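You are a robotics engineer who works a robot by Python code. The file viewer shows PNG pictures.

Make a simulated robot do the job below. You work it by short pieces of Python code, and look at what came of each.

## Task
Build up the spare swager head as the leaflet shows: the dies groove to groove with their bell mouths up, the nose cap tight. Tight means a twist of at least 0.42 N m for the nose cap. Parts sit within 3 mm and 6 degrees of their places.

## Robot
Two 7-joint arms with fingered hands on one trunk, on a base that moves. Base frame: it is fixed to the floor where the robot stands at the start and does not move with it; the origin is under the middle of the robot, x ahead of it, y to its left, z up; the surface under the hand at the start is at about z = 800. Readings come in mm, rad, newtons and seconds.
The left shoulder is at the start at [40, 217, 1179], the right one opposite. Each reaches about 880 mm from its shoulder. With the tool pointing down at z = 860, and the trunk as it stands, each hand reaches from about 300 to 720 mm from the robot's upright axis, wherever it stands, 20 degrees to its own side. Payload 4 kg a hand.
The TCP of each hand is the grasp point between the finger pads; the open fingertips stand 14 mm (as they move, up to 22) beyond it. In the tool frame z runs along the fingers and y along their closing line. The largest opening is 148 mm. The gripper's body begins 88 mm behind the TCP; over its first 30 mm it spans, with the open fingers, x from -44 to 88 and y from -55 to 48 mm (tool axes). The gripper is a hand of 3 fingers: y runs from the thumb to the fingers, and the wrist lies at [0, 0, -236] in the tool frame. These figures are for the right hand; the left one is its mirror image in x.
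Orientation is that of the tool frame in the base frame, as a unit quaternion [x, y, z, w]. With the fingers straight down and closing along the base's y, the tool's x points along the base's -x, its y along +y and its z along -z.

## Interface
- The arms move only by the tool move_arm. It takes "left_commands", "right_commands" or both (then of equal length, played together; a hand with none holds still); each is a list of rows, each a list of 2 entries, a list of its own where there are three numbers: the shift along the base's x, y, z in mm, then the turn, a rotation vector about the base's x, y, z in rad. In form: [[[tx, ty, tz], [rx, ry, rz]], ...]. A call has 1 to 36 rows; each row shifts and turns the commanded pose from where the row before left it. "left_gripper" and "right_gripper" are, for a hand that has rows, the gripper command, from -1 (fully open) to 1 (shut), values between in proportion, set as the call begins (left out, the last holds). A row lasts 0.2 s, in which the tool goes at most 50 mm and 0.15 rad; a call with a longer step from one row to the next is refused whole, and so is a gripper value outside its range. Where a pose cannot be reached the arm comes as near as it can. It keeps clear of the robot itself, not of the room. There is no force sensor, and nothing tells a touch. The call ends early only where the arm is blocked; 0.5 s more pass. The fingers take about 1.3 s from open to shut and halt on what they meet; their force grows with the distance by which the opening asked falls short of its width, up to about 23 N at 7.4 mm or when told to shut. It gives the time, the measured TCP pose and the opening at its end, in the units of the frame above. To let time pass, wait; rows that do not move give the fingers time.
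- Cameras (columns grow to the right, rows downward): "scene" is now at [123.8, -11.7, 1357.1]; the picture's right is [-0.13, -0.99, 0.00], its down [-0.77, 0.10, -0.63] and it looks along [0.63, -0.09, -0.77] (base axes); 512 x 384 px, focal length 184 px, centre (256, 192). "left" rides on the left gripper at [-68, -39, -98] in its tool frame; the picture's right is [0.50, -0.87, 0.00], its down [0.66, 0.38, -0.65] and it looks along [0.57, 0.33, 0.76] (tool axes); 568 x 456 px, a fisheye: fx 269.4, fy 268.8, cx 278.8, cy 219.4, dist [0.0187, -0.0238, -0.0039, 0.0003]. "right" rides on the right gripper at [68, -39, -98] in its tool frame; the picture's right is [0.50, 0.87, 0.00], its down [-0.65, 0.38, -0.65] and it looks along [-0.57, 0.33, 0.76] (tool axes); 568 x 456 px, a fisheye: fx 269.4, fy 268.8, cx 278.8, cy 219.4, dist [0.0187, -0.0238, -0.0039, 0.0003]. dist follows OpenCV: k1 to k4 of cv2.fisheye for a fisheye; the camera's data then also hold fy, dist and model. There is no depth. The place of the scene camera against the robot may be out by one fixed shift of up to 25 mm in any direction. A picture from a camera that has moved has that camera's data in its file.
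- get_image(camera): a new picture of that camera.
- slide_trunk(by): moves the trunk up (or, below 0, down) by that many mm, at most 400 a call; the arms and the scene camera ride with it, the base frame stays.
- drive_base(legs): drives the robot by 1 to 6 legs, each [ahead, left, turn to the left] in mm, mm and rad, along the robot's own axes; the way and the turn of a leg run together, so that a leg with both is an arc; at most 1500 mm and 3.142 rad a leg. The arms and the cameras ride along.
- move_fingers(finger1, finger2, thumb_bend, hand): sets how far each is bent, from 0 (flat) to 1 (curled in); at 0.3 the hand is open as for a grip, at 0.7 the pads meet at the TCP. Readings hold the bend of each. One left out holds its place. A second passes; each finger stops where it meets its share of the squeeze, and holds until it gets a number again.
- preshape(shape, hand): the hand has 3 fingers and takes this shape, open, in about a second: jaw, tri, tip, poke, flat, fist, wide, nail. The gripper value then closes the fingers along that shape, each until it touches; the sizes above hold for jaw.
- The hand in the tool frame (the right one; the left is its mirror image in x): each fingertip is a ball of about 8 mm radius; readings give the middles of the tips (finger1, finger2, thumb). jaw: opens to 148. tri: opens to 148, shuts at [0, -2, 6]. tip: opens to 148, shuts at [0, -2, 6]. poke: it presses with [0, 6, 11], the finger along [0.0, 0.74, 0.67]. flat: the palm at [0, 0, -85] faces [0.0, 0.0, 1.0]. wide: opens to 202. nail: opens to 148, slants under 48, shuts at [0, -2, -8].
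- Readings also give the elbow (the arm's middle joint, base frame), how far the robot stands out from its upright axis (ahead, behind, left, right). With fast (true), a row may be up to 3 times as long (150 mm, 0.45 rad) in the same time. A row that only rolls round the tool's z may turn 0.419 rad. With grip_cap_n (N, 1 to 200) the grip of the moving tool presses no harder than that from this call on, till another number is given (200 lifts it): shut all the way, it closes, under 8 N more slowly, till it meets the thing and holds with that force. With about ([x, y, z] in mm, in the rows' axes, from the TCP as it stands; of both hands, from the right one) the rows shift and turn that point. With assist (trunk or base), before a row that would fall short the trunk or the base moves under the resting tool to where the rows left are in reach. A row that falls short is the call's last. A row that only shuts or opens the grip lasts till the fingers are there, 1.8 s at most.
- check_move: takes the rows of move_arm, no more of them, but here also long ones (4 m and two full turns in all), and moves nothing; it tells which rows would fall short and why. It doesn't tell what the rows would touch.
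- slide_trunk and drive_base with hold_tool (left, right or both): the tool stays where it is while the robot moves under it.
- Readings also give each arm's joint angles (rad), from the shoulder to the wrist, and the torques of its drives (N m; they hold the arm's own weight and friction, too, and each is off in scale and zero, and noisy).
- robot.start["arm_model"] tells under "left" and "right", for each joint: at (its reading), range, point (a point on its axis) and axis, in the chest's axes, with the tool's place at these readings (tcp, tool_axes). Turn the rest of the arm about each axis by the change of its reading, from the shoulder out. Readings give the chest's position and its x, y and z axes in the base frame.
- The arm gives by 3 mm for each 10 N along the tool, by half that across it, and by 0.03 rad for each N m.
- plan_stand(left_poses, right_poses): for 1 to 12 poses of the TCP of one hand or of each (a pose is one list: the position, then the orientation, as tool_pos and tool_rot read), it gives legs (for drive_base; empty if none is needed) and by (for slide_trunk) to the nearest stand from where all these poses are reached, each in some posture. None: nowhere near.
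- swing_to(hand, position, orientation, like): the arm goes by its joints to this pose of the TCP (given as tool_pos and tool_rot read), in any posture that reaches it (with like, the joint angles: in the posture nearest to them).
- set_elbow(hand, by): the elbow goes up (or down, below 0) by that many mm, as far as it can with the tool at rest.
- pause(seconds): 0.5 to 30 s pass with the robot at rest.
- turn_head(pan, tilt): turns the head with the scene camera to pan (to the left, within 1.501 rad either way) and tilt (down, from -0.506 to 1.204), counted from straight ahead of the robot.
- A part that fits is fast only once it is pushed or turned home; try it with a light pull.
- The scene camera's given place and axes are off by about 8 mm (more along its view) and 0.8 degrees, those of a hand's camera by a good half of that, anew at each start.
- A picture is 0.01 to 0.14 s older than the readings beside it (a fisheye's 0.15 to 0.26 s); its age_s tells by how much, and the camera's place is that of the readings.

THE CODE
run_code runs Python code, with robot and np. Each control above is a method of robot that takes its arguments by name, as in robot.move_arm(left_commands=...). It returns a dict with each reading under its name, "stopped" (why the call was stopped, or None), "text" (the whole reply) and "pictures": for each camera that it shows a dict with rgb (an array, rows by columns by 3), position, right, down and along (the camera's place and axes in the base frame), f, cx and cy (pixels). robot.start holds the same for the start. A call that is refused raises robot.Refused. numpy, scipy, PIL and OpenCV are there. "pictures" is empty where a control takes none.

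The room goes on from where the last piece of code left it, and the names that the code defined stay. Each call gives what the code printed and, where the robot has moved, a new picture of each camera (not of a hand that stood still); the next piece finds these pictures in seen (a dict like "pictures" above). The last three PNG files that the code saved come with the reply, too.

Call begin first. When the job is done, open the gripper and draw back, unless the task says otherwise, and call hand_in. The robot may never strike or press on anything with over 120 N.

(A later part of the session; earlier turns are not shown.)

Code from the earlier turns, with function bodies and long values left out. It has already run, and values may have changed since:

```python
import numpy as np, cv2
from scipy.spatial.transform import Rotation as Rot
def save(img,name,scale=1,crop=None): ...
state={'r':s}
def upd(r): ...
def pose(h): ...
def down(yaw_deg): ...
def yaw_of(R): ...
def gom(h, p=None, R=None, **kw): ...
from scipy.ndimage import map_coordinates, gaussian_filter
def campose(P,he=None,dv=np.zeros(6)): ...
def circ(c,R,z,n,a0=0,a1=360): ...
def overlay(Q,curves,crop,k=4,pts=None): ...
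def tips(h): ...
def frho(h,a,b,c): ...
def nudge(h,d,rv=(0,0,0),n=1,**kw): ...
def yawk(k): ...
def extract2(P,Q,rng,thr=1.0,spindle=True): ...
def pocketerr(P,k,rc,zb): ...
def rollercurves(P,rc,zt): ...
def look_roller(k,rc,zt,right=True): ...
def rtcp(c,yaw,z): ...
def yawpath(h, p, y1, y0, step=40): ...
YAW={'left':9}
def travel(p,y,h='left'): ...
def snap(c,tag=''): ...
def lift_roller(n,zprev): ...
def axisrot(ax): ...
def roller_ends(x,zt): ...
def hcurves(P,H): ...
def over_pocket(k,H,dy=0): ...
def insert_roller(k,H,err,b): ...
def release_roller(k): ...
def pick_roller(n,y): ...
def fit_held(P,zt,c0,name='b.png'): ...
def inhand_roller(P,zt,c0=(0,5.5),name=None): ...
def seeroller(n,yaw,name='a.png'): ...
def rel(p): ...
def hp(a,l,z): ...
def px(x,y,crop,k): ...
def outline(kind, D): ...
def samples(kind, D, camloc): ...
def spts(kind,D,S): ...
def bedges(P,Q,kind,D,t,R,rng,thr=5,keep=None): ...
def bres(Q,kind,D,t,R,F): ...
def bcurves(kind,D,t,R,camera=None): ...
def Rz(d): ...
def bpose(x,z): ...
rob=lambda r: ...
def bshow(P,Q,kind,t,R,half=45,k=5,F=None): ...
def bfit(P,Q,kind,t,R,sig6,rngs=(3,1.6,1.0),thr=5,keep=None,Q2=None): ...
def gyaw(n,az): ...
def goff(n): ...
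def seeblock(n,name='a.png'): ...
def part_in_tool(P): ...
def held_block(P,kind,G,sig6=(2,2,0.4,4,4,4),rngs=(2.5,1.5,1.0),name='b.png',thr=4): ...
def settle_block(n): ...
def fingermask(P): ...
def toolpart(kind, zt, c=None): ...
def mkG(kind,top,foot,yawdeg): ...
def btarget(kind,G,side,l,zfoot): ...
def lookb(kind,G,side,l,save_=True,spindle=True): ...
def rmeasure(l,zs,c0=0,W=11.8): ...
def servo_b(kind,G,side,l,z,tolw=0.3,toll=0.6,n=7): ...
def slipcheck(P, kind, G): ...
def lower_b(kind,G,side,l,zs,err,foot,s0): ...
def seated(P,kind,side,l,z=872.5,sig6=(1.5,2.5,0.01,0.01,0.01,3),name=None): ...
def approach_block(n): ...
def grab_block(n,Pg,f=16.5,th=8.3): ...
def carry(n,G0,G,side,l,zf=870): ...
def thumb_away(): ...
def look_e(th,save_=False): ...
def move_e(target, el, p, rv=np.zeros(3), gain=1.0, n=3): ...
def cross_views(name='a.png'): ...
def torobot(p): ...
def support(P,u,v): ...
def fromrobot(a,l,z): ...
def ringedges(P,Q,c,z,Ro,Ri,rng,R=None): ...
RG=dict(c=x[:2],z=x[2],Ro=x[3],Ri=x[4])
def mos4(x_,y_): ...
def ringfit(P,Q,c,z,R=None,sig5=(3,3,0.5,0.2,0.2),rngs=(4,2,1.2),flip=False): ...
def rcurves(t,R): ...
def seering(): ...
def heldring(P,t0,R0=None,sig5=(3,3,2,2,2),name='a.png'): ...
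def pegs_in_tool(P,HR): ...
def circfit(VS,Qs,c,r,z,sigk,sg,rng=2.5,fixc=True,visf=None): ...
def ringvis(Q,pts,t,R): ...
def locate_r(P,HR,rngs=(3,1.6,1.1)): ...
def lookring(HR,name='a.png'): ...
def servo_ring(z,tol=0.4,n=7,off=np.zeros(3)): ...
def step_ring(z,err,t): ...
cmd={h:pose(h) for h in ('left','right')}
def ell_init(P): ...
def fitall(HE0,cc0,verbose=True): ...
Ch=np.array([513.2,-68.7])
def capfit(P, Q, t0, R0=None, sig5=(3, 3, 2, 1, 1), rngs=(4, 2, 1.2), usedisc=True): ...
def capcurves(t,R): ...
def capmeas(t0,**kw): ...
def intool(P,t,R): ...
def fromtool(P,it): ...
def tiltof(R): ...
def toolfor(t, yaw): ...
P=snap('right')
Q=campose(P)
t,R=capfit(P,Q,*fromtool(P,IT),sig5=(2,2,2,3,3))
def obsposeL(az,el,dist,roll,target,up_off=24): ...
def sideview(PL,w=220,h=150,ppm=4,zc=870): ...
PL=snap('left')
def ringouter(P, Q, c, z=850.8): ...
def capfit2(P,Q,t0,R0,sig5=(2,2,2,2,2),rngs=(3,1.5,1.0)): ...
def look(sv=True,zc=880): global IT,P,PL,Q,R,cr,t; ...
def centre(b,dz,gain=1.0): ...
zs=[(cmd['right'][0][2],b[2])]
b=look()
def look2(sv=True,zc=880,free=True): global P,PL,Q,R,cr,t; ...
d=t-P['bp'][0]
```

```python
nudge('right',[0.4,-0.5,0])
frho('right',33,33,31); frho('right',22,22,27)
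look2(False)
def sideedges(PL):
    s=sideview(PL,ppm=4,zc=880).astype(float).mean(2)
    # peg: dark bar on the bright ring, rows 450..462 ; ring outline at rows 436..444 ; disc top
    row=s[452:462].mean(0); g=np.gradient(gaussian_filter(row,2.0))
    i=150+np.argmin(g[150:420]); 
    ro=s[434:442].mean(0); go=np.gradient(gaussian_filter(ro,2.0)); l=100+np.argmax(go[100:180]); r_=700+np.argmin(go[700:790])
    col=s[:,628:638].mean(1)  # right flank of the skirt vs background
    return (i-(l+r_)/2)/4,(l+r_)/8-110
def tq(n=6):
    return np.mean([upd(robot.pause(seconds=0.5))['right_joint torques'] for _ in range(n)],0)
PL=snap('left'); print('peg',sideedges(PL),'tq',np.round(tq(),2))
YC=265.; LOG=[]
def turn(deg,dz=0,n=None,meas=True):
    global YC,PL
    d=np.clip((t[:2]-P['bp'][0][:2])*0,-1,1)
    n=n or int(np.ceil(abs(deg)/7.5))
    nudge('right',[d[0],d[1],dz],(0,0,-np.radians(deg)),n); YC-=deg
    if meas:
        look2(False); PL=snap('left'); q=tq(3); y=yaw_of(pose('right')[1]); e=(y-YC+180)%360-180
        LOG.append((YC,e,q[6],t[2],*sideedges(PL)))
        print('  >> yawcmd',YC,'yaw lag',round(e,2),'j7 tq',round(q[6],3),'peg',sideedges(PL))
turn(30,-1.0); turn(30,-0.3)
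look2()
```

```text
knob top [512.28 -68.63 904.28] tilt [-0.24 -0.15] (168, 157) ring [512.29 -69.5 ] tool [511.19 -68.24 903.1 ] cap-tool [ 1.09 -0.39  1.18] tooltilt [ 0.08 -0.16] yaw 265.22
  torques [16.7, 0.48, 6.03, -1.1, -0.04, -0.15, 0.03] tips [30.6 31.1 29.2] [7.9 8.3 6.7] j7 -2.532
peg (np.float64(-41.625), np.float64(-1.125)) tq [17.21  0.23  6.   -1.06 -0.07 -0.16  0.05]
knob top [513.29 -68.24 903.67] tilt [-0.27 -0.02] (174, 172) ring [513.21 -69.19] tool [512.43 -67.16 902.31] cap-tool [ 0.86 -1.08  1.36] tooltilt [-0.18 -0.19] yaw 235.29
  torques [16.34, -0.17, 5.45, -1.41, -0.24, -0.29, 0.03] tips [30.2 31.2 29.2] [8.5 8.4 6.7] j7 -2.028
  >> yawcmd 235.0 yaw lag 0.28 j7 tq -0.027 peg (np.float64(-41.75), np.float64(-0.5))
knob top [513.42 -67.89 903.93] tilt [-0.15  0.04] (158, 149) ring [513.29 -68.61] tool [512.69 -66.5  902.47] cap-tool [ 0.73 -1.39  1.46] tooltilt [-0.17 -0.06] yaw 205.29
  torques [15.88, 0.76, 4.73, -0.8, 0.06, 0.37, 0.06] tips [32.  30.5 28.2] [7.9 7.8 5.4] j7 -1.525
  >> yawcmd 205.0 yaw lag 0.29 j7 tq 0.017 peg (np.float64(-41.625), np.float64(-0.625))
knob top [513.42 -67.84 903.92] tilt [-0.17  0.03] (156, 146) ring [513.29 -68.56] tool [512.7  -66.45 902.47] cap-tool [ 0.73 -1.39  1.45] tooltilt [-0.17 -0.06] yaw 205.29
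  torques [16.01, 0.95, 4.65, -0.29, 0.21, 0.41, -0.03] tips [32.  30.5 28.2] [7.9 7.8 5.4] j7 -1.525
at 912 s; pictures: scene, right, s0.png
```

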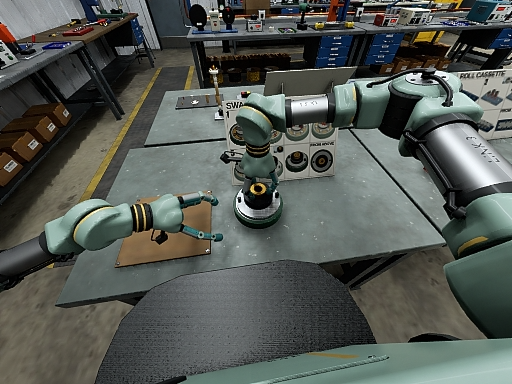

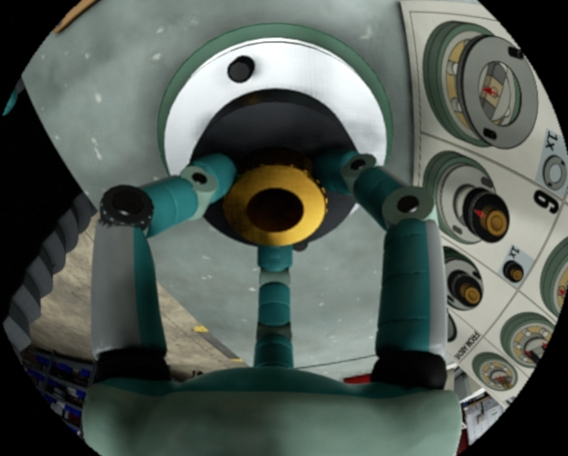

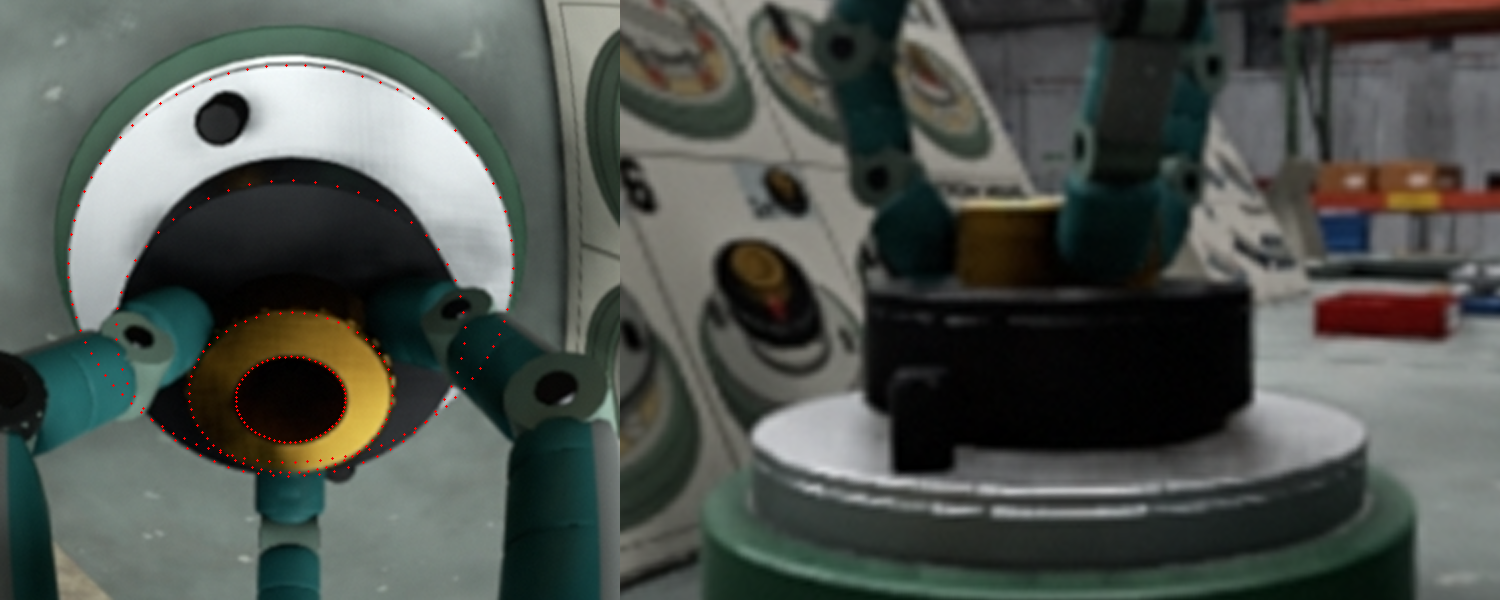

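```python
def gap(PL):
    s=sideview(PL,ppm=4,zc=880).astype(float).mean(2)
    c=gaussian_filter(s[:,617:626].mean(1),1.5); g=np.gradient(c); i=380+np.argmax(g[380:440])   # skirt's lower edge, right flank
    c2=gaussian_filter(s[:,400:480].mean(1),1.5); g2=np.gradient(c2); j=425+np.argmax(g2[425:470]); k=470+np.argmin(g2[470:510])
    sub=lambda g,i: i+0.5*(g[i-1]-g[i+1])/(g[i-1]-2*g[i]+g[i+1])
    return round((sub(g2,k)-sub(g,i))/4,2),round((sub(g2,k)-sub(g2,j))/4,2)
print(gap(PL)); peg0=-41.7
for i in range(6):
    turn(30,-0.25); print('  gap',gap(PL))
    if abs(LOG[-1][2])>0.2 or abs(LOG[-1][4]-peg0)>1.5 or abs(LOG[-1][1])>1.0: print('resistance'); break
look2()
```

```text
(np.float64(21.53), np.float64(10.63))
knob top [513.27 -67.44 903.17] tilt [-0.05  0.41] (139, 127) ring [512.65 -68.27] tool [513.19 -68.1  901.79] cap-tool [0.08 0.66 1.38] tooltilt [-0.23 -0.12] yaw 175.54
  torques [16.4, -0.32, 5.5, -0.38, -0.01, -0.01, 0.03] tips [29.7 30.3 29.8] [7.8 7.7 6. ] j7 -1.045
  >> yawcmd 175.0 yaw lag 0.64 j7 tq 0.037 peg (np.float64(-41.75), np.float64(-1.0))
  gap (np.float64(21.39), np.float64(10.58))
knob top [513.69 -67.34 903.3 ] tilt [0.03 0.14] (152, 137) ring [513.25 -67.99] tool [514.22 -66.36 901.75] cap-tool [-0.52 -0.98  1.55] tooltilt [-0.12 -0.14] yaw 145.34
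  torques [15.79, 0.31, 5.85, 0.01, 0.09, 0.02, 0.03] tips [31.1 30.8 29.3] [7.4 8.6 6.7] j7 -0.552
  >> yawcmd 145.0 yaw lag 0.34 j7 tq 0.053 peg (np.float64(-41.625), np.float64(-1.125))
  gap (np.float64(20.78), np.float64(10.6))
knob top [513.17 -67.41 904.23] tilt [ 0.18 -0.08] (150, 129) ring [513.24 -68.06] tool [512.41 -67.61 902.45] cap-tool [0.76 0.2  1.79] tooltilt [-0.16  0.02] yaw 115.08
  torques [16.09, 0.29, 4.85, 0.32, 0.24, 0.12, 0.0] tips [29.7 30.2 30.4] [8.3 8.2 6.2] j7 -0.063
  >> yawcmd 115.0 yaw lag 0.07 j7 tq -0.017 peg (np.float64(-41.75), np.float64(-1.0))
  gap (np.float64(21.28), np.float64(10.65))
knob top [512.46 -67.98 903.51] tilt [ 0.27 -0.14] (145, 129) ring [512.38 -68.49] tool [513.37 -67.63 902.25] cap-tool [-0.91 -0.35  1.26] tooltilt [-0.28 -0.08] yaw 85.39
  torques [14.81, -0.57, 4.27, 0.69, 0.7, 0.55, 0.02] tips [30.4 30.5 29.4] [8.2 8.3 7.8] j7 0.396
  >> yawcmd 85.0 yaw lag 0.38 j7 tq 0.017 peg (np.float64(-41.625), np.float64(-1.125))
  gap (np.float64(20.66), np.float64(10.72))
knob top [512.94 -68.08 902.61] tilt [0.37 0.17] (132, 106) ring [512.51 -68.3 ] tool [513.7  -68.5  901.37] cap-tool [-0.77  0.42  1.24] tooltilt [-0.19  0.06] yaw 55.4
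  torques [14.55, -0.34, 4.34, 0.9, 0.48, 0.3, 0.1] tips [30.6 30.5 29.4] [8.9 8.3 7.8] j7 0.86
  >> yawcmd 55.0 yaw lag 0.44 j7 tq 0.03 peg (np.float64(-41.75), np.float64(-1.0))
  gap (np.float64(20.51), np.float64(10.59))
knob top [512.72 -68.03 903.19] tilt [ 0.23 -0.01] (159, 130) ring [512.51 -68.43] tool [513.28 -68.87 901.76] cap-tool [-0.56  0.84  1.44] tooltilt [-0.19  0.09] yaw 25.39
  torques [14.15, -0.63, 5.1, 1.29, 0.5, -0.07, 0.07] tips [30.6 30.8 29.4] [8.9 8.6 7.8] j7 1.333
  >> yawcmd 25.0 yaw lag 0.41 j7 tq 0.033 peg (np.float64(-42.25), np.float64(0.0))
  gap (np.float64(19.64), np.float64(10.48))
knob top [512.76 -68.04 903.17] tilt [0.25 0.01] (160, 130) ring [512.52 -68.41] tool [513.28 -68.87 901.76] cap-tool [-0.53  0.83  1.41] tooltilt [-0.19  0.09] yaw 25.38
  torques [14.24, -1.27, 4.9, 1.18, 0.46, -0.03, 0.04] tips [30.6 30.8 29.4] [8.9 8.6 7.8] j7 1.333
at 936 s; pictures: scene, right, s0.png
```

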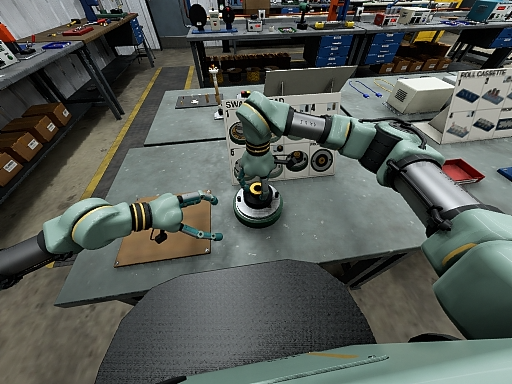

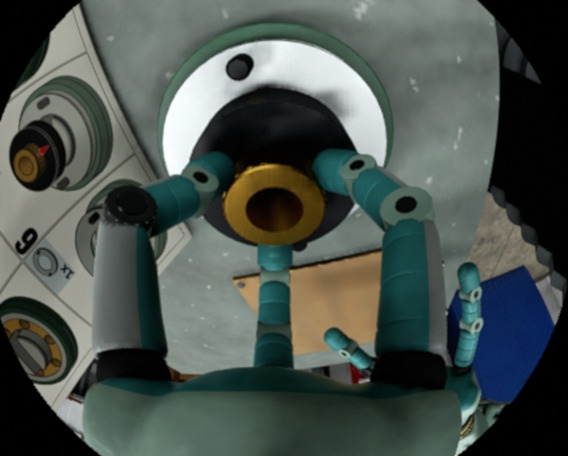

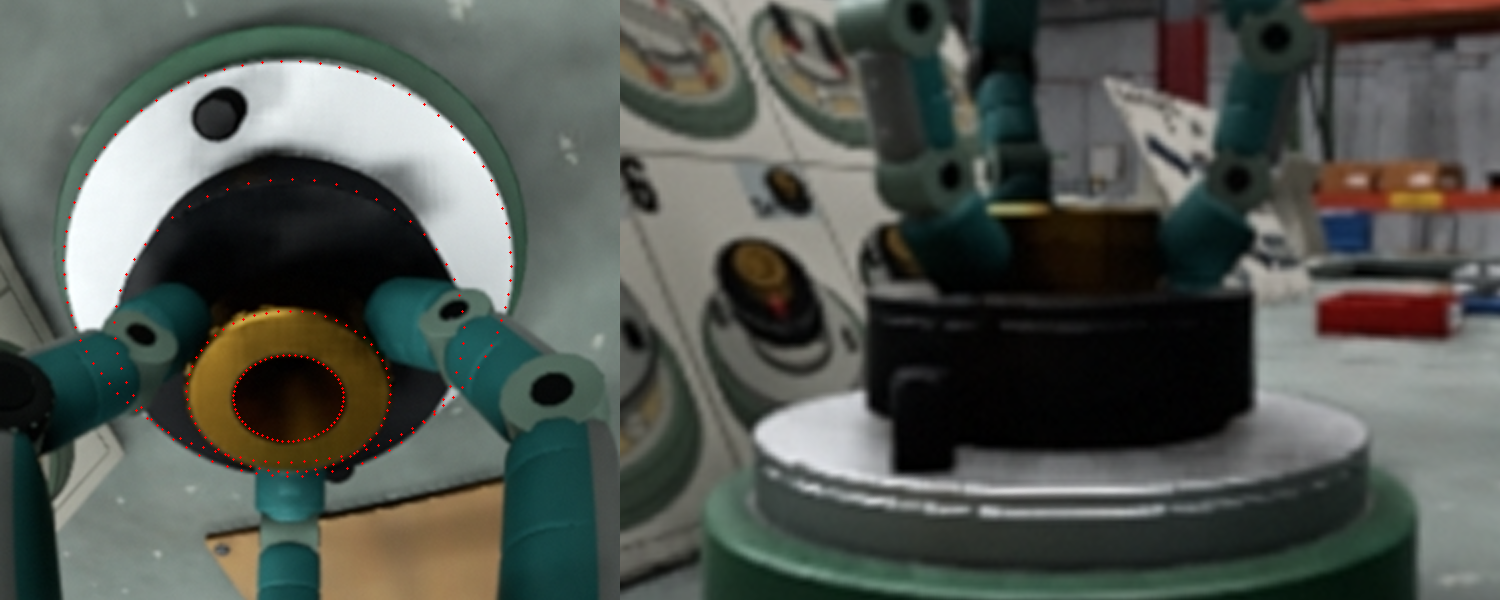

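```python
for i in range(5):
    turn(15,0); print('  gap',gap(PL))
    if abs(LOG[-1][2])>0.2 or abs(LOG[-1][4]-peg0)>1.5 or abs(LOG[-1][1])>1.2: print('resistance'); break
look2()
```

```text
knob top [513.22 -67.57 902.51] tilt [ 0.04 -0.05] (170, 149) ring [513.18 -68.06] tool [513.45 -68.6  901.02] cap-tool [-0.23  1.03  1.5 ] tooltilt [-0.21  0.08] yaw 9.95
  torques [14.58, -1.28, 4.75, 0.79, 0.42, -0.07, 0.0] tips [30.6 31.5 29.4] [8.9 7.9 7.8] j7 1.609
  >> yawcmd 10.0 yaw lag -0.02 j7 tq 0.02 peg (np.float64(-42.25), np.float64(0.0))
  gap (np.float64(19.51), np.float64(10.46))
knob top [512.47 -68.83 903.4 ] tilt [-0.34  0.01] (165, 149) ring [512.2  -69.73] tool [512.26 -68.56 901.15] cap-tool [ 0.21 -0.27  2.25] tooltilt [0.37 0.18] yaw 355.19
  torques [14.79, -0.99, 4.11, 0.97, 0.24, -0.01, 0.01] tips [29.8 31.  29.7] [9.  8.  5.2] j7 1.862
  >> yawcmd -5.0 yaw lag 0.19 j7 tq 0.003 peg (np.float64(-41.875), np.float64(-0.375))
  gap (np.float64(19.66), np.float64(10.38))
knob top [512.88 -68.45 903.43] tilt [-0.43 -0.3 ] (155, 138) ring [512.92 -69.23] tool [512.59 -68.98 901.46] cap-tool [0.29 0.53 1.97] tooltilt [0.33 0.12] yaw 340.21
  torques [15.43, -0.93, 4.86, 0.74, 0.12, -0.17, 0.02] tips [29.8 31.  29.7] [9.  8.  5.2] j7 2.108
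  >> yawcmd -20.0 yaw lag 0.19 j7 tq 0.053 peg (np.float64(-41.75), np.float64(-0.5))
  gap (np.float64(19.62), np.float64(10.54))
knob top [512.79 -68.27 903.09] tilt [-0.07 -0.27] (170, 159) ring [512.78 -68.82] tool [512.36 -68.59 901.43] cap-tool [0.43 0.32 1.67] tooltilt [ 0.45 -0.07] yaw 325.15
  torques [15.96, -0.88, 5.14, 0.43, -0.1, -0.47, 0.07] tips [29.8 31.  29.7] [9.  8.  5.2] j7 2.337
  >> yawcmd -35.0 yaw lag 0.09 j7 tq 0.05 peg (np.float64(-42.0), np.float64(-0.5))
  gap (np.float64(19.72), np.float64(10.41))
knob top [512.75 -68.44 903.37] tilt [ 0.06 -0.27] (163, 144) ring [512.71 -68.95] tool [511.93 -68.91 901.69] cap-tool [0.82 0.48 1.68] tooltilt [ 0.58 -0.11] yaw 310.4
  torques [15.76, 0.01, 4.92, 0.69, 0.1, -0.01, 0.02] tips [30.1 31.  29.2] [8.8 7.8 5.3] j7 2.553
  >> yawcmd -50.0 yaw lag 0.46 j7 tq 0.023 peg (np.float64(-41.625), np.float64(-0.625))
  gap (np.float64(19.61), np.float64(10.57))
knob top [512.73 -68.5  903.42] tilt [ 0.14 -0.29] (165, 147) ring [512.72 -68.96] tool [511.94 -68.91 901.69] cap-tool [0.79 0.42 1.72] tooltilt [ 0.58 -0.12] yaw 310.4
  torques [15.55, 0.59, 4.61, 1.06, -0.01, -0.05, 0.0] tips [30.1 31.  29.2] [8.8 7.8 5.3] j7 2.553
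at 955 s; pictures: scene, right, s0.png
```

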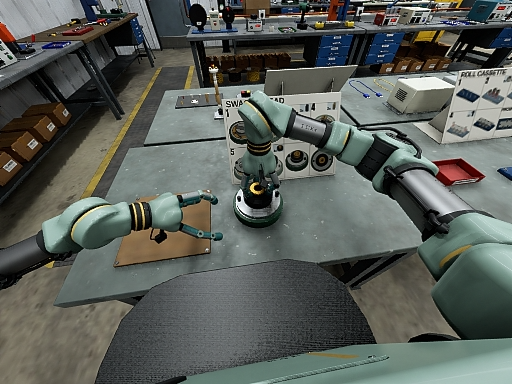

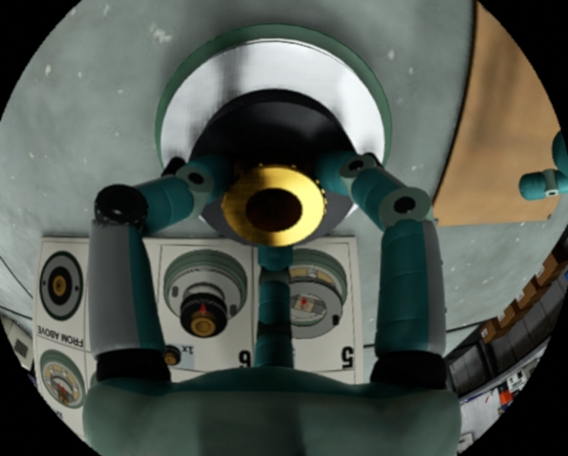

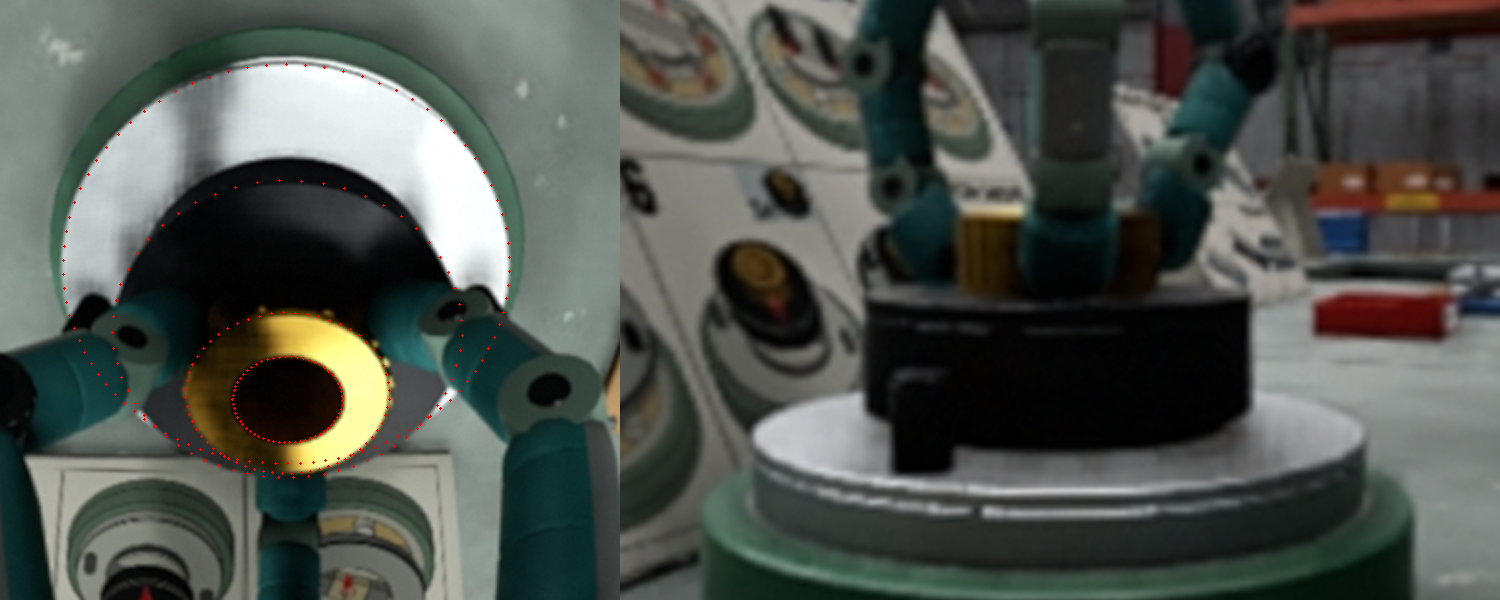

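```python
def rewind(y=235):
    global YC
    frho('right',42,42,42)
    p=pose('right')[0]
    YAW['right']=YC
    gom('right',[Ch[0],Ch[1],p[2]+5],down(YC),quiet=True)
    travel([Ch[0],Ch[1],p[2]+5],y,'right'); YC=float(y)
    look2(False)
    d=t-P['bp'][0]; nudge('right',[d[0],d[1],d[2]-2.5]); look2(False)
    d=t-P['bp'][0]
    if np.abs(d[:2]).max()>0.7 or abs(d[2]-2.5)>0.8: nudge('right',[d[0],d[1],d[2]-2.5]); look2(False)
    frho('right',33,33,31); frho('right',20,20,26)
    look2(False)
rewind(235)
PL=snap('left'); print(sideedges(PL),gap(PL))
for i in range(6):
    turn(15,-0.12); print('  gap',gap(PL))
    if abs(LOG[-1][2])>0.2 or abs(LOG[-1][4]-peg0)>1.5 or abs(LOG[-1][1])>1.2: print('resistance'); break
look2()
```

```text
knob top [513.16 -67.7  902.06] tilt [-0.24  0.09] (182, 175) ring [513.03 -68.42] tool [512.97 -67.76 902.18] cap-tool [ 0.19  0.06 -0.12] tooltilt [0.07 0.42] yaw 234.79
  torques [18.49, -0.34, 6.62, -1.55, 0.04, 0.0, -0.02] tips [43.  43.8 42.5] [6.1 6.1 6.6] j7 -2.0
knob top [512.42 -68.2  902.4 ] tilt [-0.17  0.07] (181, 168) ring [512.22 -68.88] tool [512.8  -67.37 900.29] cap-tool [-0.38 -0.83  2.1 ] tooltilt [0.06 0.45] yaw 234.73
  torques [17.91, -0.01, 6.49, -1.14, 0.08, 0.02, -0.03] tips [43.  43.8 42.5] [6.1 6.1 6.6] j7 -1.997
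knob top [513.56 -67.83 902.66] tilt [-0.17  0.11] (181, 168) ring [513.36 -68.45] tool [513.   -69.01 899.08] cap-tool [0.56 1.18 3.59] tooltilt [0.08 0.44] yaw 234.79
  torques [18.2, 0.52, 6.09, -1.25, 0.04, -0.03, -0.06] tips [43.  43.8 42.5] [6.1 6.1 6.6] j7 -1.997
knob top [513.59 -67.7  902.52] tilt [-0.21  0.05] (172, 166) ring [513.45 -68.47] tool [512.06 -66.49 901.07] cap-tool [ 1.54 -1.2   1.45] tooltilt [-0.08  0.25] yaw 234.77
  torques [18.17, 0.9, 5.27, -2.01, -0.83, -0.4, -0.1] tips [31.4 30.8 27.2] [9.1 9.  6.3] j7 -1.991
(np.float64(-41.75), np.float64(-0.75)) (np.float64(19.8), np.float64(10.5))
knob top [513.43 -68.05 902.72] tilt [-0.16  0.09] (172, 157) ring [513.29 -68.72] tool [511.57 -66.59 901.33] cap-tool [ 1.86 -1.46  1.4 ] tooltilt [0.05 0.05] yaw 220.19
  torques [18.08, 1.69, 5.62, -2.15, -0.65, -0.13, 0.07] tips [31.7 30.2 27.2] [9.4 8.6 6.3] j7 -1.74
  >> yawcmd 220.0 yaw lag 0.24 j7 tq 0.023 peg (np.float64(-41.625), np.float64(-0.625))
  gap (np.float64(19.52), np.float64(10.59))
knob top [512.56 -67.63 902.2 ] tilt [-0.18  0.02] (166, 150) ring [512.44 -68.41] tool [511.16 -65.84 900.83] cap-tool [ 1.4  -1.78  1.36] tooltilt [ 0.19 -0.02] yaw 205.3
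  torques [17.86, 2.1, 5.45, -2.06, -0.79, 0.0, 0.03] tips [31.7 30.2 27.2] [9.4 8.6 6.3] j7 -1.485
  >> yawcmd 205.0 yaw lag 0.29 j7 tq -0.027 peg (np.float64(-41.625), np.float64(-0.625))
  gap (np.float64(19.55), np.float64(10.71))
knob top [513.19 -67.88 902.69] tilt [-0.15  0.15] (158, 139) ring [513.04 -68.52] tool [512.08 -65.95 901.32] cap-tool [ 1.12 -1.94  1.38] tooltilt [-0.14 -0.09] yaw 190.23
  torques [18.14, 3.36, 4.49, -2.08, -0.78, 0.5, 0.05] tips [31.7 30.2 27.2] [9.4 8.6 6.3] j7 -1.232
  >> yawcmd 190.0 yaw lag 0.21 j7 tq 0.003 peg (np.float64(-41.875), np.float64(-0.375))
  gap (np.float64(19.61), np.float64(10.52))
knob top [513.15 -66.31 902.75] tilt [-0.05  0.45] (143, 125) ring [512.8  -66.91] tool [512.08 -66.91 901.36] cap-tool [1.07 0.61 1.38] tooltilt [ 0.09 -0.1 ] yaw 175.21
  torques [17.14, 1.87, 4.55, -0.85, -0.32, 0.36, 0.05] tips [31.1 29.9 27.3] [8.9 9.2 6. ] j7 -0.983
  >> yawcmd 175.0 yaw lag 0.18 j7 tq -0.007 peg (np.float64(-41.75), np.float64(0.25))
  gap (np.float64(19.37), np.float64(10.64))
knob top [512.83 -68.36 901.84] tilt [ 0.43 -0.24] (152, 129) ring [512.58 -68.78] tool [512.65 -66.87 900.25] cap-tool [ 0.18 -1.49  1.59] tooltilt [-0.07 -0.24] yaw 160.54
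  torques [18.01, 3.24, 4.66, -1.38, -0.37, 0.79, 0.03] tips [30.9 30.6 28.6] [9.7 9.1 6.5] j7 -0.735
  >> yawcmd 160.0 yaw lag 0.42 j7 tq 0.02 peg (np.float64(-41.75), np.float64(0.25))
  gap (np.float64(18.95), np.float64(10.48))
knob top [513.26 -68.14 901.79] tilt [0.09 0.21] (150, 120) ring [512.73 -68.72] tool [513.53 -67.13 900.32] cap-tool [-0.27 -1.01  1.47] tooltilt [-0.1  -0.26] yaw 145.18
  torques [17.14, 3.09, 4.08, -1.77, -0.51, 0.64, -0.04] tips [29.8 30.1 27.7] [9.  8.8 5.8] j7 -0.482
  >> yawcmd 145.0 yaw lag 0.2 j7 tq 0.01 peg (np.float64(-41.625), np.float64(-0.125))
  gap (np.float64(18.99), np.float64(10.68))
knob top [513.23 -68.1  901.81] tilt [0.04 0.19] (154, 130) ring [512.77 -68.73] tool [513.52 -67.13 900.32] cap-tool [-0.3  -0.97  1.5 ] tooltilt [-0.1  -0.26] yaw 145.18
  torques [17.04, 3.14, 4.03, -1.69, -0.43, 0.71, 0.02] tips [29.8 30.1 27.7] [9.  8.8 5.8] j7 -0.482
at 996 s; pictures: scene, right, s0.png
```

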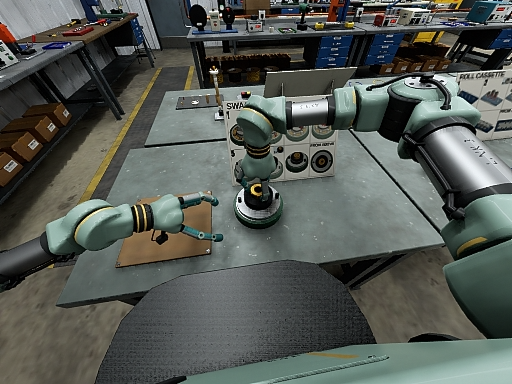

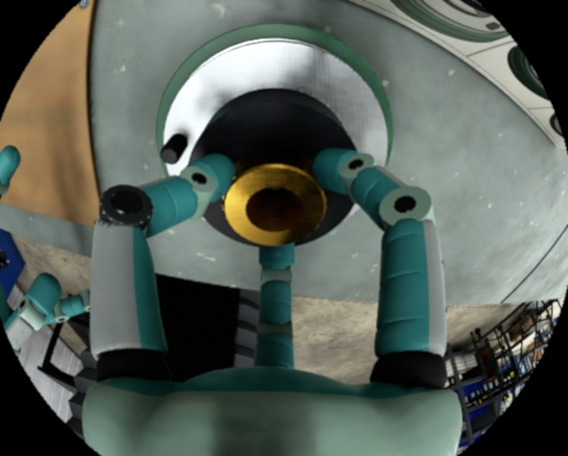

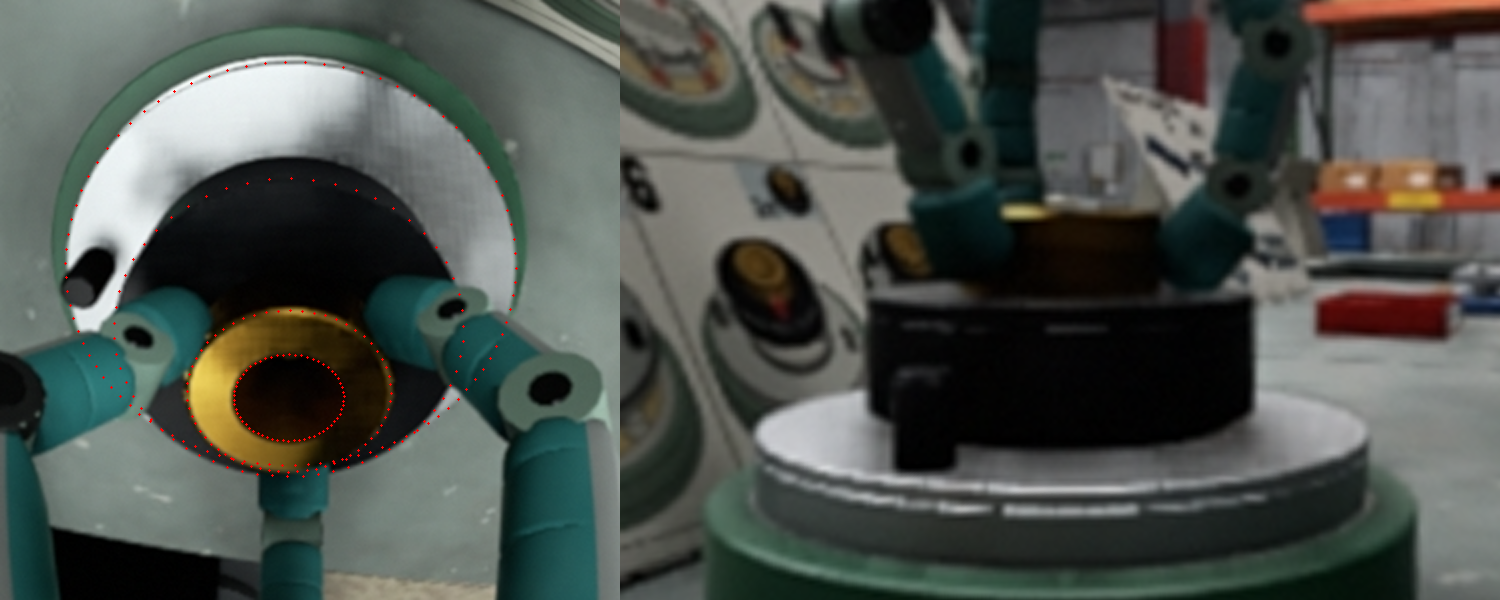

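```python
nudge('right',[-0.3,-1.2,0])
for i in range(10):
    turn(15,-0.12); print('  gap',gap(PL))
    if abs(LOG[-1][2])>0.2 or abs(LOG[-1][4]-peg0)>1.5 or abs(LOG[-1][1])>1.2: print('resistance'); break
look2()
```

```text
knob top [513.64 -67.96 902.44] tilt [-0.15  0.29] (143, 137) ring [513.19 -68.89] tool [514.56 -68.24 901.22] cap-tool [-0.91  0.27  1.23] tooltilt [ 0.13 -0.26] yaw 130.1
  torques [16.7, 2.56, 3.19, -1.31, -0.12, 1.02, -0.04] tips [29.1 31.7 27.5] [9.2 9.1 7.1] j7 -0.236
  >> yawcmd 130.0 yaw lag 0.1 j7 tq -0.053 peg (np.float64(-42.25), np.float64(-0.5))
  gap (np.float64(18.68), np.float64(9.88))
knob top [512.67 -67.99 901.28] tilt [0.16 0.05] (147, 128) ring [512.3  -68.64] tool [513.53 -68.58 900.02] cap-tool [-0.86  0.59  1.26] tooltilt [ 0.4  -0.07] yaw 115.34
  torques [16.53, 1.0, 4.88, 0.07, -0.2, 0.2, 0.0] tips [28.5 30.9 31.5] [9.3 8.8 6.3] j7 0.002
  >> yawcmd 115.0 yaw lag 0.32 j7 tq 0.027 peg (np.float64(-41.75), np.float64(0.5))
  gap (np.float64(18.62), np.float64(10.76))
knob top [514.27 -67.7  900.8 ] tilt [ 0.34 -0.03] (144, 130) ring [513.89 -68.14] tool [514.68 -68.72 899.47] cap-tool [-0.41  1.02  1.34] tooltilt [ 0.23 -0.13] yaw 100.15
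  torques [16.52, 1.31, 4.45, 0.16, 0.3, 1.04, 0.01] tips [29.8 31.9 27.6] [8.9 9.2 4.4] j7 0.25
  >> yawcmd 100.0 yaw lag 0.14 j7 tq 0.033 peg (np.float64(-41.5), np.float64(0.25))
  gap (np.float64(18.53), np.float64(10.58))
knob top [513.16 -68.97 901.68] tilt [ 0.33 -0.04] (140, 124) ring [512.99 -69.37] tool [514.76 -70.33 900.35] cap-tool [-1.6   1.37  1.33] tooltilt [-0.04 -0.25] yaw 85.23
  torques [15.28, 0.58, 4.72, 0.68, 0.54, 0.92, 0.04] tips [29.4 31.8 28.4] [ 8.5 10.1  5. ] j7 0.494
  >> yawcmd 85.0 yaw lag 0.22 j7 tq 0.013 peg (np.float64(-41.75), np.float64(-0.5))
  gap (np.float64(18.78), np.float64(10.78))
knob top [512.14 -67.91 901.33] tilt [ 0.4  -0.09] (120, 103) ring [512.01 -68.16] tool [513.79 -70.   900.04] cap-tool [-1.66  2.09  1.29] tooltilt [ 0.11 -0.29] yaw 70.09
  torques [15.68, 0.87, 5.4, 0.64, 0.07, 0.13, 0.02] tips [28.8 31.6 28.4] [9.4 8.7 7. ] j7 0.737
  >> yawcmd 70.0 yaw lag 0.21 j7 tq -0.013 peg (np.float64(-41.75), np.float64(-0.75))
  gap (np.float64(19.02), np.float64(10.78))
knob top [511.01 -67.34 900.73] tilt [0.28 0.11] (137, 117) ring [510.69 -67.66] tool [511.73 -70.59 899.52] cap-tool [-0.72  3.25  1.21] tooltilt [ 0.07 -0.32] yaw 55.26
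  torques [15.21, 0.36, 4.7, 0.32, 0.24, 0.31, -0.04] tips [28.7 33.1 28.2] [8.6 9.1 8.4] j7 0.965
  >> yawcmd 55.0 yaw lag 0.13 j7 tq 0.023 peg (np.float64(-41.75), np.float64(-0.5))
  gap (np.float64(19.08), np.float64(10.79))
knob top [513.56 -68.51 901.32] tilt [0.37 0.1 ] (155, 131) ring [513.27 -68.83] tool [512.54 -70.59 899.74] cap-tool [1.03 2.07 1.58] tooltilt [ 0.41 -0.09] yaw 40.07
  torques [15.79, -1.23, 5.26, 1.08, 0.67, 0.21, -0.03] tips [30.3 32.2 28.7] [8.3 8.3 4.7] j7 1.199
  >> yawcmd 40.0 yaw lag 0.13 j7 tq 0.013 peg (np.float64(-41.625), np.float64(-0.875))
  gap (np.float64(18.49), np.float64(10.63))
knob top [513.13 -68.1  901.22] tilt [ 0.24 -0.08] (164, 137) ring [513.04 -68.43] tool [512.92 -71.59 899.7 ] cap-tool [0.21 3.49 1.52] tooltilt [ 0.28 -0.11] yaw 25.07
  torques [15.91, -1.82, 5.8, 1.23, 0.5, -0.05, 0.07] tips [29.2 33.7 27.5] [9.6 8.5 5.1] j7 1.435
  >> yawcmd 25.0 yaw lag 0.07 j7 tq 0.03 peg (np.float64(-41.75), np.float64(-0.75))
  gap (np.float64(18.39), np.float64(10.54))
knob top [512.98 -67.9  901.04] tilt [ 0.1  -0.12] (169, 148) ring [512.97 -68.37] tool [512.1  -71.49 899.46] cap-tool [0.88 3.59 1.58] tooltilt [ 0.24 -0.11] yaw 9.99
  torques [16.38, -0.82, 6.01, 0.69, -0.04, -0.43, 0.02] tips [31.4 33.7 27.5] [9.  8.5 5.1] j7 1.665
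  >> yawcmd 10.0 yaw lag -0.02 j7 tq 0.043 peg (np.float64(-42.125), np.float64(-0.625))
  gap (np.float64(18.25), np.float64(10.4))
knob top [513.14 -67.99 901.62] tilt [-0.13 -0.3 ] (164, 144) ring [513.16 -68.53] tool [511.93 -71.3  899.83] cap-tool [1.21 3.31 1.8 ] tooltilt [0.11 0.17] yaw 354.99
  torques [16.09, -1.61, 5.34, 0.41, -0.15, -0.73, 0.02] tips [31.4 32.3 27.5] [9.  8.1 5.1] j7 1.894
  >> yawcmd -5.0 yaw lag -0.04 j7 tq 0.017 peg (np.float64(-42.0), np.float64(0.25))
  gap (np.float64(17.54), np.float64(9.95))
knob top [513.13 -68.01 901.63] tilt [-0.12 -0.31] (164, 147) ring [513.16 -68.54] tool [511.93 -71.3  899.83] cap-tool [1.2  3.3  1.81] tooltilt [0.11 0.17] yaw 354.98
  torques [16.24, -1.19, 5.18, 0.74, -0.27, -0.79, -0.03] tips [31.4 32.3 27.5] [9.  8.1 5.1] j7 1.894
at 1033 s; pictures: scene, right, s0.png
```

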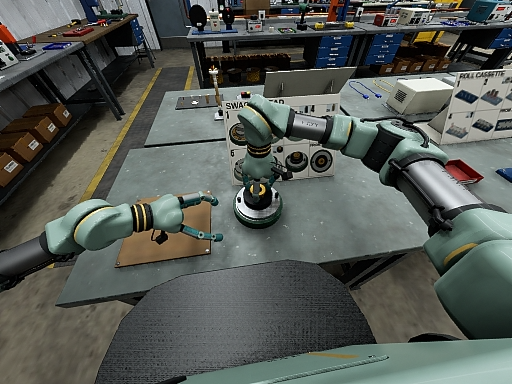

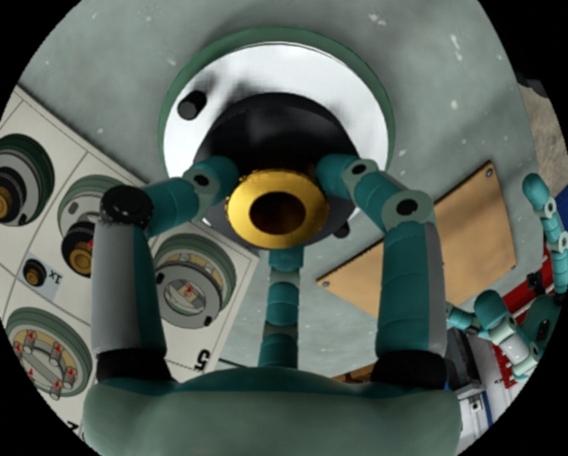

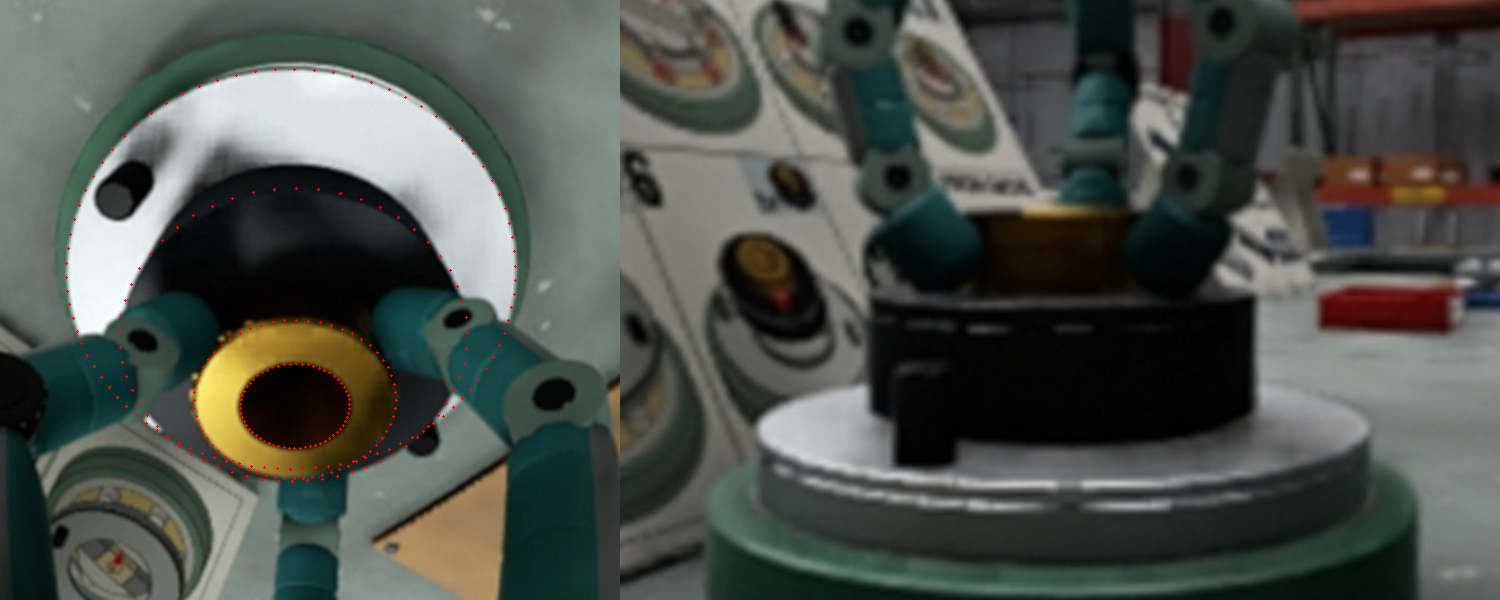

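```python
def turn(deg,dz=0,n=None,gain=0.35):
    global YC,PL
    d=np.clip((t[:2]-P['bp'][0][:2])*gain,-0.8,0.8)
    n=n or int(np.ceil(abs(deg)/7.5))
    nudge('right',[d[0],d[1],dz],(0,0,-np.radians(deg)),n); YC-=deg
    look2(False); PL=snap('left'); q=tq(3); y=yaw_of(pose('right')[1]); e=(y-YC+180)%360-180
    LOG.append((YC,e,q[6],t[2],*sideedges(PL)))
    print('  >> yawcmd',YC,'yaw lag',round(e,2),'j7 tq',round(q[6],3),'peg',[float(v) for v in sideedges(PL)],'gap',[float(v) for v in gap(PL)])
def rewind(y=235):
    global YC
    frho('right',42,42,42)
    p=pose('right')[0]
    YAW['right']=YC
    gom('right',[Ch[0],Ch[1],p[2]+5],down(YC),quiet=True)
    travel([Ch[0],Ch[1],p[2]+5],y,'right'); YC=float(y)
    look2(False)
    d=t-P['bp'][0]; nudge('right',[d[0],d[1],d[2]-2.0]); look2(False)
    d=t-P['bp'][0]
    if np.abs(d[:2]).max()>0.9 or abs(d[2]-2.0)>1.0: nudge('right',0.7*np.array([d[0],d[1],d[2]-2.0])); look2(False)
    frho('right',33,33,31); frho('right',20,20,27)
    look2(False)
rewind(235)
PL=snap('left'); print(sideedges(PL),gap(PL))
for i in range(12):
    turn(15,-0.1)
    if abs(LOG[-1][2])>0.2 or abs(LOG[-1][4]-peg0)>1.5 or abs(LOG[-1][1])>1.2: print('resistance'); break
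look2()
```

```text
knob top [512.6  -68.01 900.75] tilt [-0.18  0.15] (187, 183) ring [512.63 -67.99] tool [512.96 -69.6  904.86] cap-tool [-0.36  1.59 -4.12] tooltilt [0.11 0.61] yaw 235.08
  torques [17.8, 0.19, 6.54, -1.2, 0.12, 0.08, 0.01] tips [42.5 43.1 43. ] [6.2 5.9 6. ] j7 -2.016
knob top [512.7  -68.42 900.84] tilt [-0.31  0.19] (181, 166) ring [512.49 -68.96] tool [512.55 -68.69 899.21] cap-tool [0.15 0.27 1.62] tooltilt [0.12 0.65] yaw 235.13
  torques [18.23, 0.31, 6.27, -1.27, 0.05, -0.02, -0.06] tips [42.5 43.1 43. ] [6.2 5.9 6. ] j7 -2.007
knob top [513.08 -67.96 901.1 ] tilt [-0.21  0.05] (169, 160) ring [512.93 -68.73] tool [512.6  -67.95 900.04] cap-tool [ 0.48 -0.02  1.06] tooltilt [-0.11  0.31] yaw 235.28
  torques [17.55, 0.29, 5.89, -1.71, -0.12, -0.16, 0.05] tips [30.5 30.  29. ] [9.4 8.5 5.7] j7 -2.002
(np.float64(-41.625), np.float64(0.375)) (np.float64(17.72), np.float64(10.57))
knob top [512.54 -67.29 901.5 ] tilt [-0.21  0.1 ] (174, 157) ring [512.41 -67.91] tool [512.21 -67.29 900.28] cap-tool [0.32 0.   1.22] tooltilt [-0.04  0.23] yaw 220.27
  torques [17.7, 1.1, 5.78, -2.11, -0.51, -0.27, -0.02] tips [29.3 29.2 28.4] [8.4 9.1 5. ] j7 -1.747
  >> yawcmd 220.0 yaw lag 0.24 j7 tq 0.023 peg [-41.625, 0.375] gap [17.84, 10.58]
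knob top [512.96 -67.71 901.3 ] tilt [-0.21  0.01] (162, 151) ring [512.86 -68.45] tool [512.44 -67.28 899.98] cap-tool [ 0.52 -0.42  1.31] tooltilt [-0.25 -0.15] yaw 205.33
  torques [17.68, 0.86, 5.87, -1.39, -0.1, -0.1, -0.01] tips [30.  30.3 28.4] [8.3 8.9 5. ] j7 -1.482
  >> yawcmd 205.0 yaw lag 0.29 j7 tq 0.047 peg [-41.5, 0.25] gap [17.63, 10.65]
knob top [513.37 -67.88 900.79] tilt [-0.12  0.22] (156, 134) ring [513.01 -68.64] tool [512.77 -67.39 899.55] cap-tool [ 0.6  -0.5   1.24] tooltilt [-0.17 -0.14] yaw 190.44
  torques [16.95, 1.14, 5.32, -0.77, -0.23, 0.12, 0.03] tips [30.4 30.3 28.4] [9.  8.9 5. ] j7 -1.23
  >> yawcmd 190.0 yaw lag 0.44 j7 tq 0.077 peg [-41.75, 0.25] gap [17.6, 10.61]
knob top [513.38 -67.5  900.76] tilt [0.01 0.47] (146, 130) ring [512.8  -68.19] tool [512.99 -66.74 899.49] cap-tool [ 0.39 -0.76  1.27] tooltilt [ 0.02 -0.09] yaw 175.31
  torques [17.58, 1.91, 5.39, -1.4, -0.42, -0.08, 0.02] tips [30.4 31.1 28.4] [8.8 9.3 5. ] j7 -0.981
  >> yawcmd 175.0 yaw lag 0.3 j7 tq 0.02 peg [-41.75, 0.25] gap [17.61, 10.55]
knob top [513.35 -67.7  902.18] tilt [0.32 0.31] (123, 99) ring [513.17 -68.06] tool [513.43 -66.78 900.83] cap-tool [-0.08 -0.91  1.35] tooltilt [0.01 0.04] yaw 160.29
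  torques [17.37, 2.56, 5.82, -1.29, -0.54, -0.05, 0.04] tips [30.4 31.1 28.4] [8.8 9.3 5. ] j7 -0.731
  >> yawcmd 160.0 yaw lag 0.3 j7 tq 0.047 peg [-41.625, 0.125] gap [17.51, 10.55]
knob top [513.95 -67.61 901.47] tilt [-0.01  0.2 ] (154, 135) ring [513.75 -68.32] tool [514.14 -67.36 899.9 ] cap-tool [-0.18 -0.24  1.56] tooltilt [-0.04  0.01] yaw 145.3
  torques [16.9, 2.86, 4.57, -1.44, -0.62, 0.31, 0.04] tips [30.4 30.6 28.4] [8.8 9.1 5. ] j7 -0.494
  >> yawcmd 145.0 yaw lag 0.31 j7 tq 0.053 peg [-41.5, 0.5] gap [17.32, 10.55]
knob top [514.07 -67.69 901.56] tilt [-0.04  0.26] (144, 133) ring [513.89 -68.53] tool [514.23 -67.64 900.13] cap-tool [-0.16 -0.05  1.43] tooltilt [-0.16 -0.21] yaw 130.25
  torques [17.4, 2.6, 5.31, -0.73, -0.25, 0.6, 0.04] tips [30.4 30.6 28.4] [8.8 9.1 5. ] j7 -0.239
  >> yawcmd 130.0 yaw lag 0.31 j7 tq 0.067 peg [-41.5, 0.5] gap [17.33, 10.7]
knob top [513.15 -67.59 900.96] tilt [0.18 0.1 ] (150, 132) ring [512.98 -68.22] tool [513.96 -67.49 899.44] cap-tool [-0.81 -0.1   1.53] tooltilt [0.01 0.15] yaw 115.3
  torques [17.34, 2.3, 5.18, -1.23, -0.57, 0.24, 0.05] tips [30.4 30.8 28.4] [8.8 9.2 5. ] j7 -0.003
  >> yawcmd 115.0 yaw lag 0.32 j7 tq 0.037 peg [-41.75, 0.75] gap [17.04, 10.67]
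knob top [512.93 -68.2  900.24] tilt [0.28 0.08] (145, 135) ring [512.68 -68.72] tool [513.6  -68.14 898.77] cap-tool [-0.67 -0.06  1.47] tooltilt [-0.01 -0.17] yaw 100.06
  torques [17.14, 1.06, 5.18, -0.54, -0.07, 0.45, 0.01] tips [30.4 30.8 28.4] [8.8 9.2 5. ] j7 0.253
  >> yawcmd 100.0 yaw lag 0.07 j7 tq 0.063 peg [-42.0, 0.75] gap [17.27, 10.77]
knob top [512.59 -68.1  900.75] tilt [0.42 0.05] (141, 119) ring [512.39 -68.5 ] tool [513.45 -67.85 899.3 ] cap-tool [-0.86 -0.25  1.44] tooltilt [-0.2  -0.07] yaw 85.16
  torques [16.24, 0.25, 4.51, 0.17, 0.13, 0.21, 0.06] tips [30.4 30.8 28.4] [8.8 9.2 5. ] j7 0.494
  >> yawcmd 85.0 yaw lag 0.22 j7 tq 0.033 peg [-41.5, 0.5] gap [16.95, 10.71]
knob top [512.65 -67.77 900.33] tilt [ 0.37 -0.03] (124, 103) ring [512.44 -68.14] tool [513.58 -67.78 898.91] cap-tool [-0.93  0.    1.42] tooltilt [-0.22  0.04] yaw 70.05
  torques [16.67, 0.14, 5.47, 0.57, 0.15, 0.28, 0.04] tips [30.4 30.8 28.4] [8.8 9.2 5. ] j7 0.735
  >> yawcmd 70.0 yaw lag 0.05 j7 tq 0.077 peg [-41.5, 0.5] gap [17.05, 10.73]
knob top [511.98 -67.89 899.29] tilt [ 0.42 -0.05] (133, 113) ring [511.75 -68.07] tool [512.38 -68.15 897.98] cap-tool [-0.4   0.25  1.32] tooltilt [-0.28 -0.24] yaw 55.08
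  torques [16.1, 1.29, 4.93, 0.73, 0.55, 0.81, 0.12] tips [30.4 30.8 28.4] [8.8 9.2 5. ] j7 0.977
  >> yawcmd 55.0 yaw lag 0.03 j7 tq 0.03 peg [-41.5, 0.5] gap [16.92, 10.79]
knob top [512.02 -67.84 899.33] tilt [0.43 0.03] (137, 113) ring [511.74 -68.05] tool [512.36 -68.15 898.01] cap-tool [-0.34  0.31  1.32] tooltilt [-0.22 -0.22] yaw 55.08
  torques [16.03, 0.96, 4.86, 0.84, 0.59, 0.82, 0.04] tips [30.4 30.8 28.4] [8.8 9.2 5. ] j7 0.977
at 1092 s; pictures: scene, right, s0.png
```

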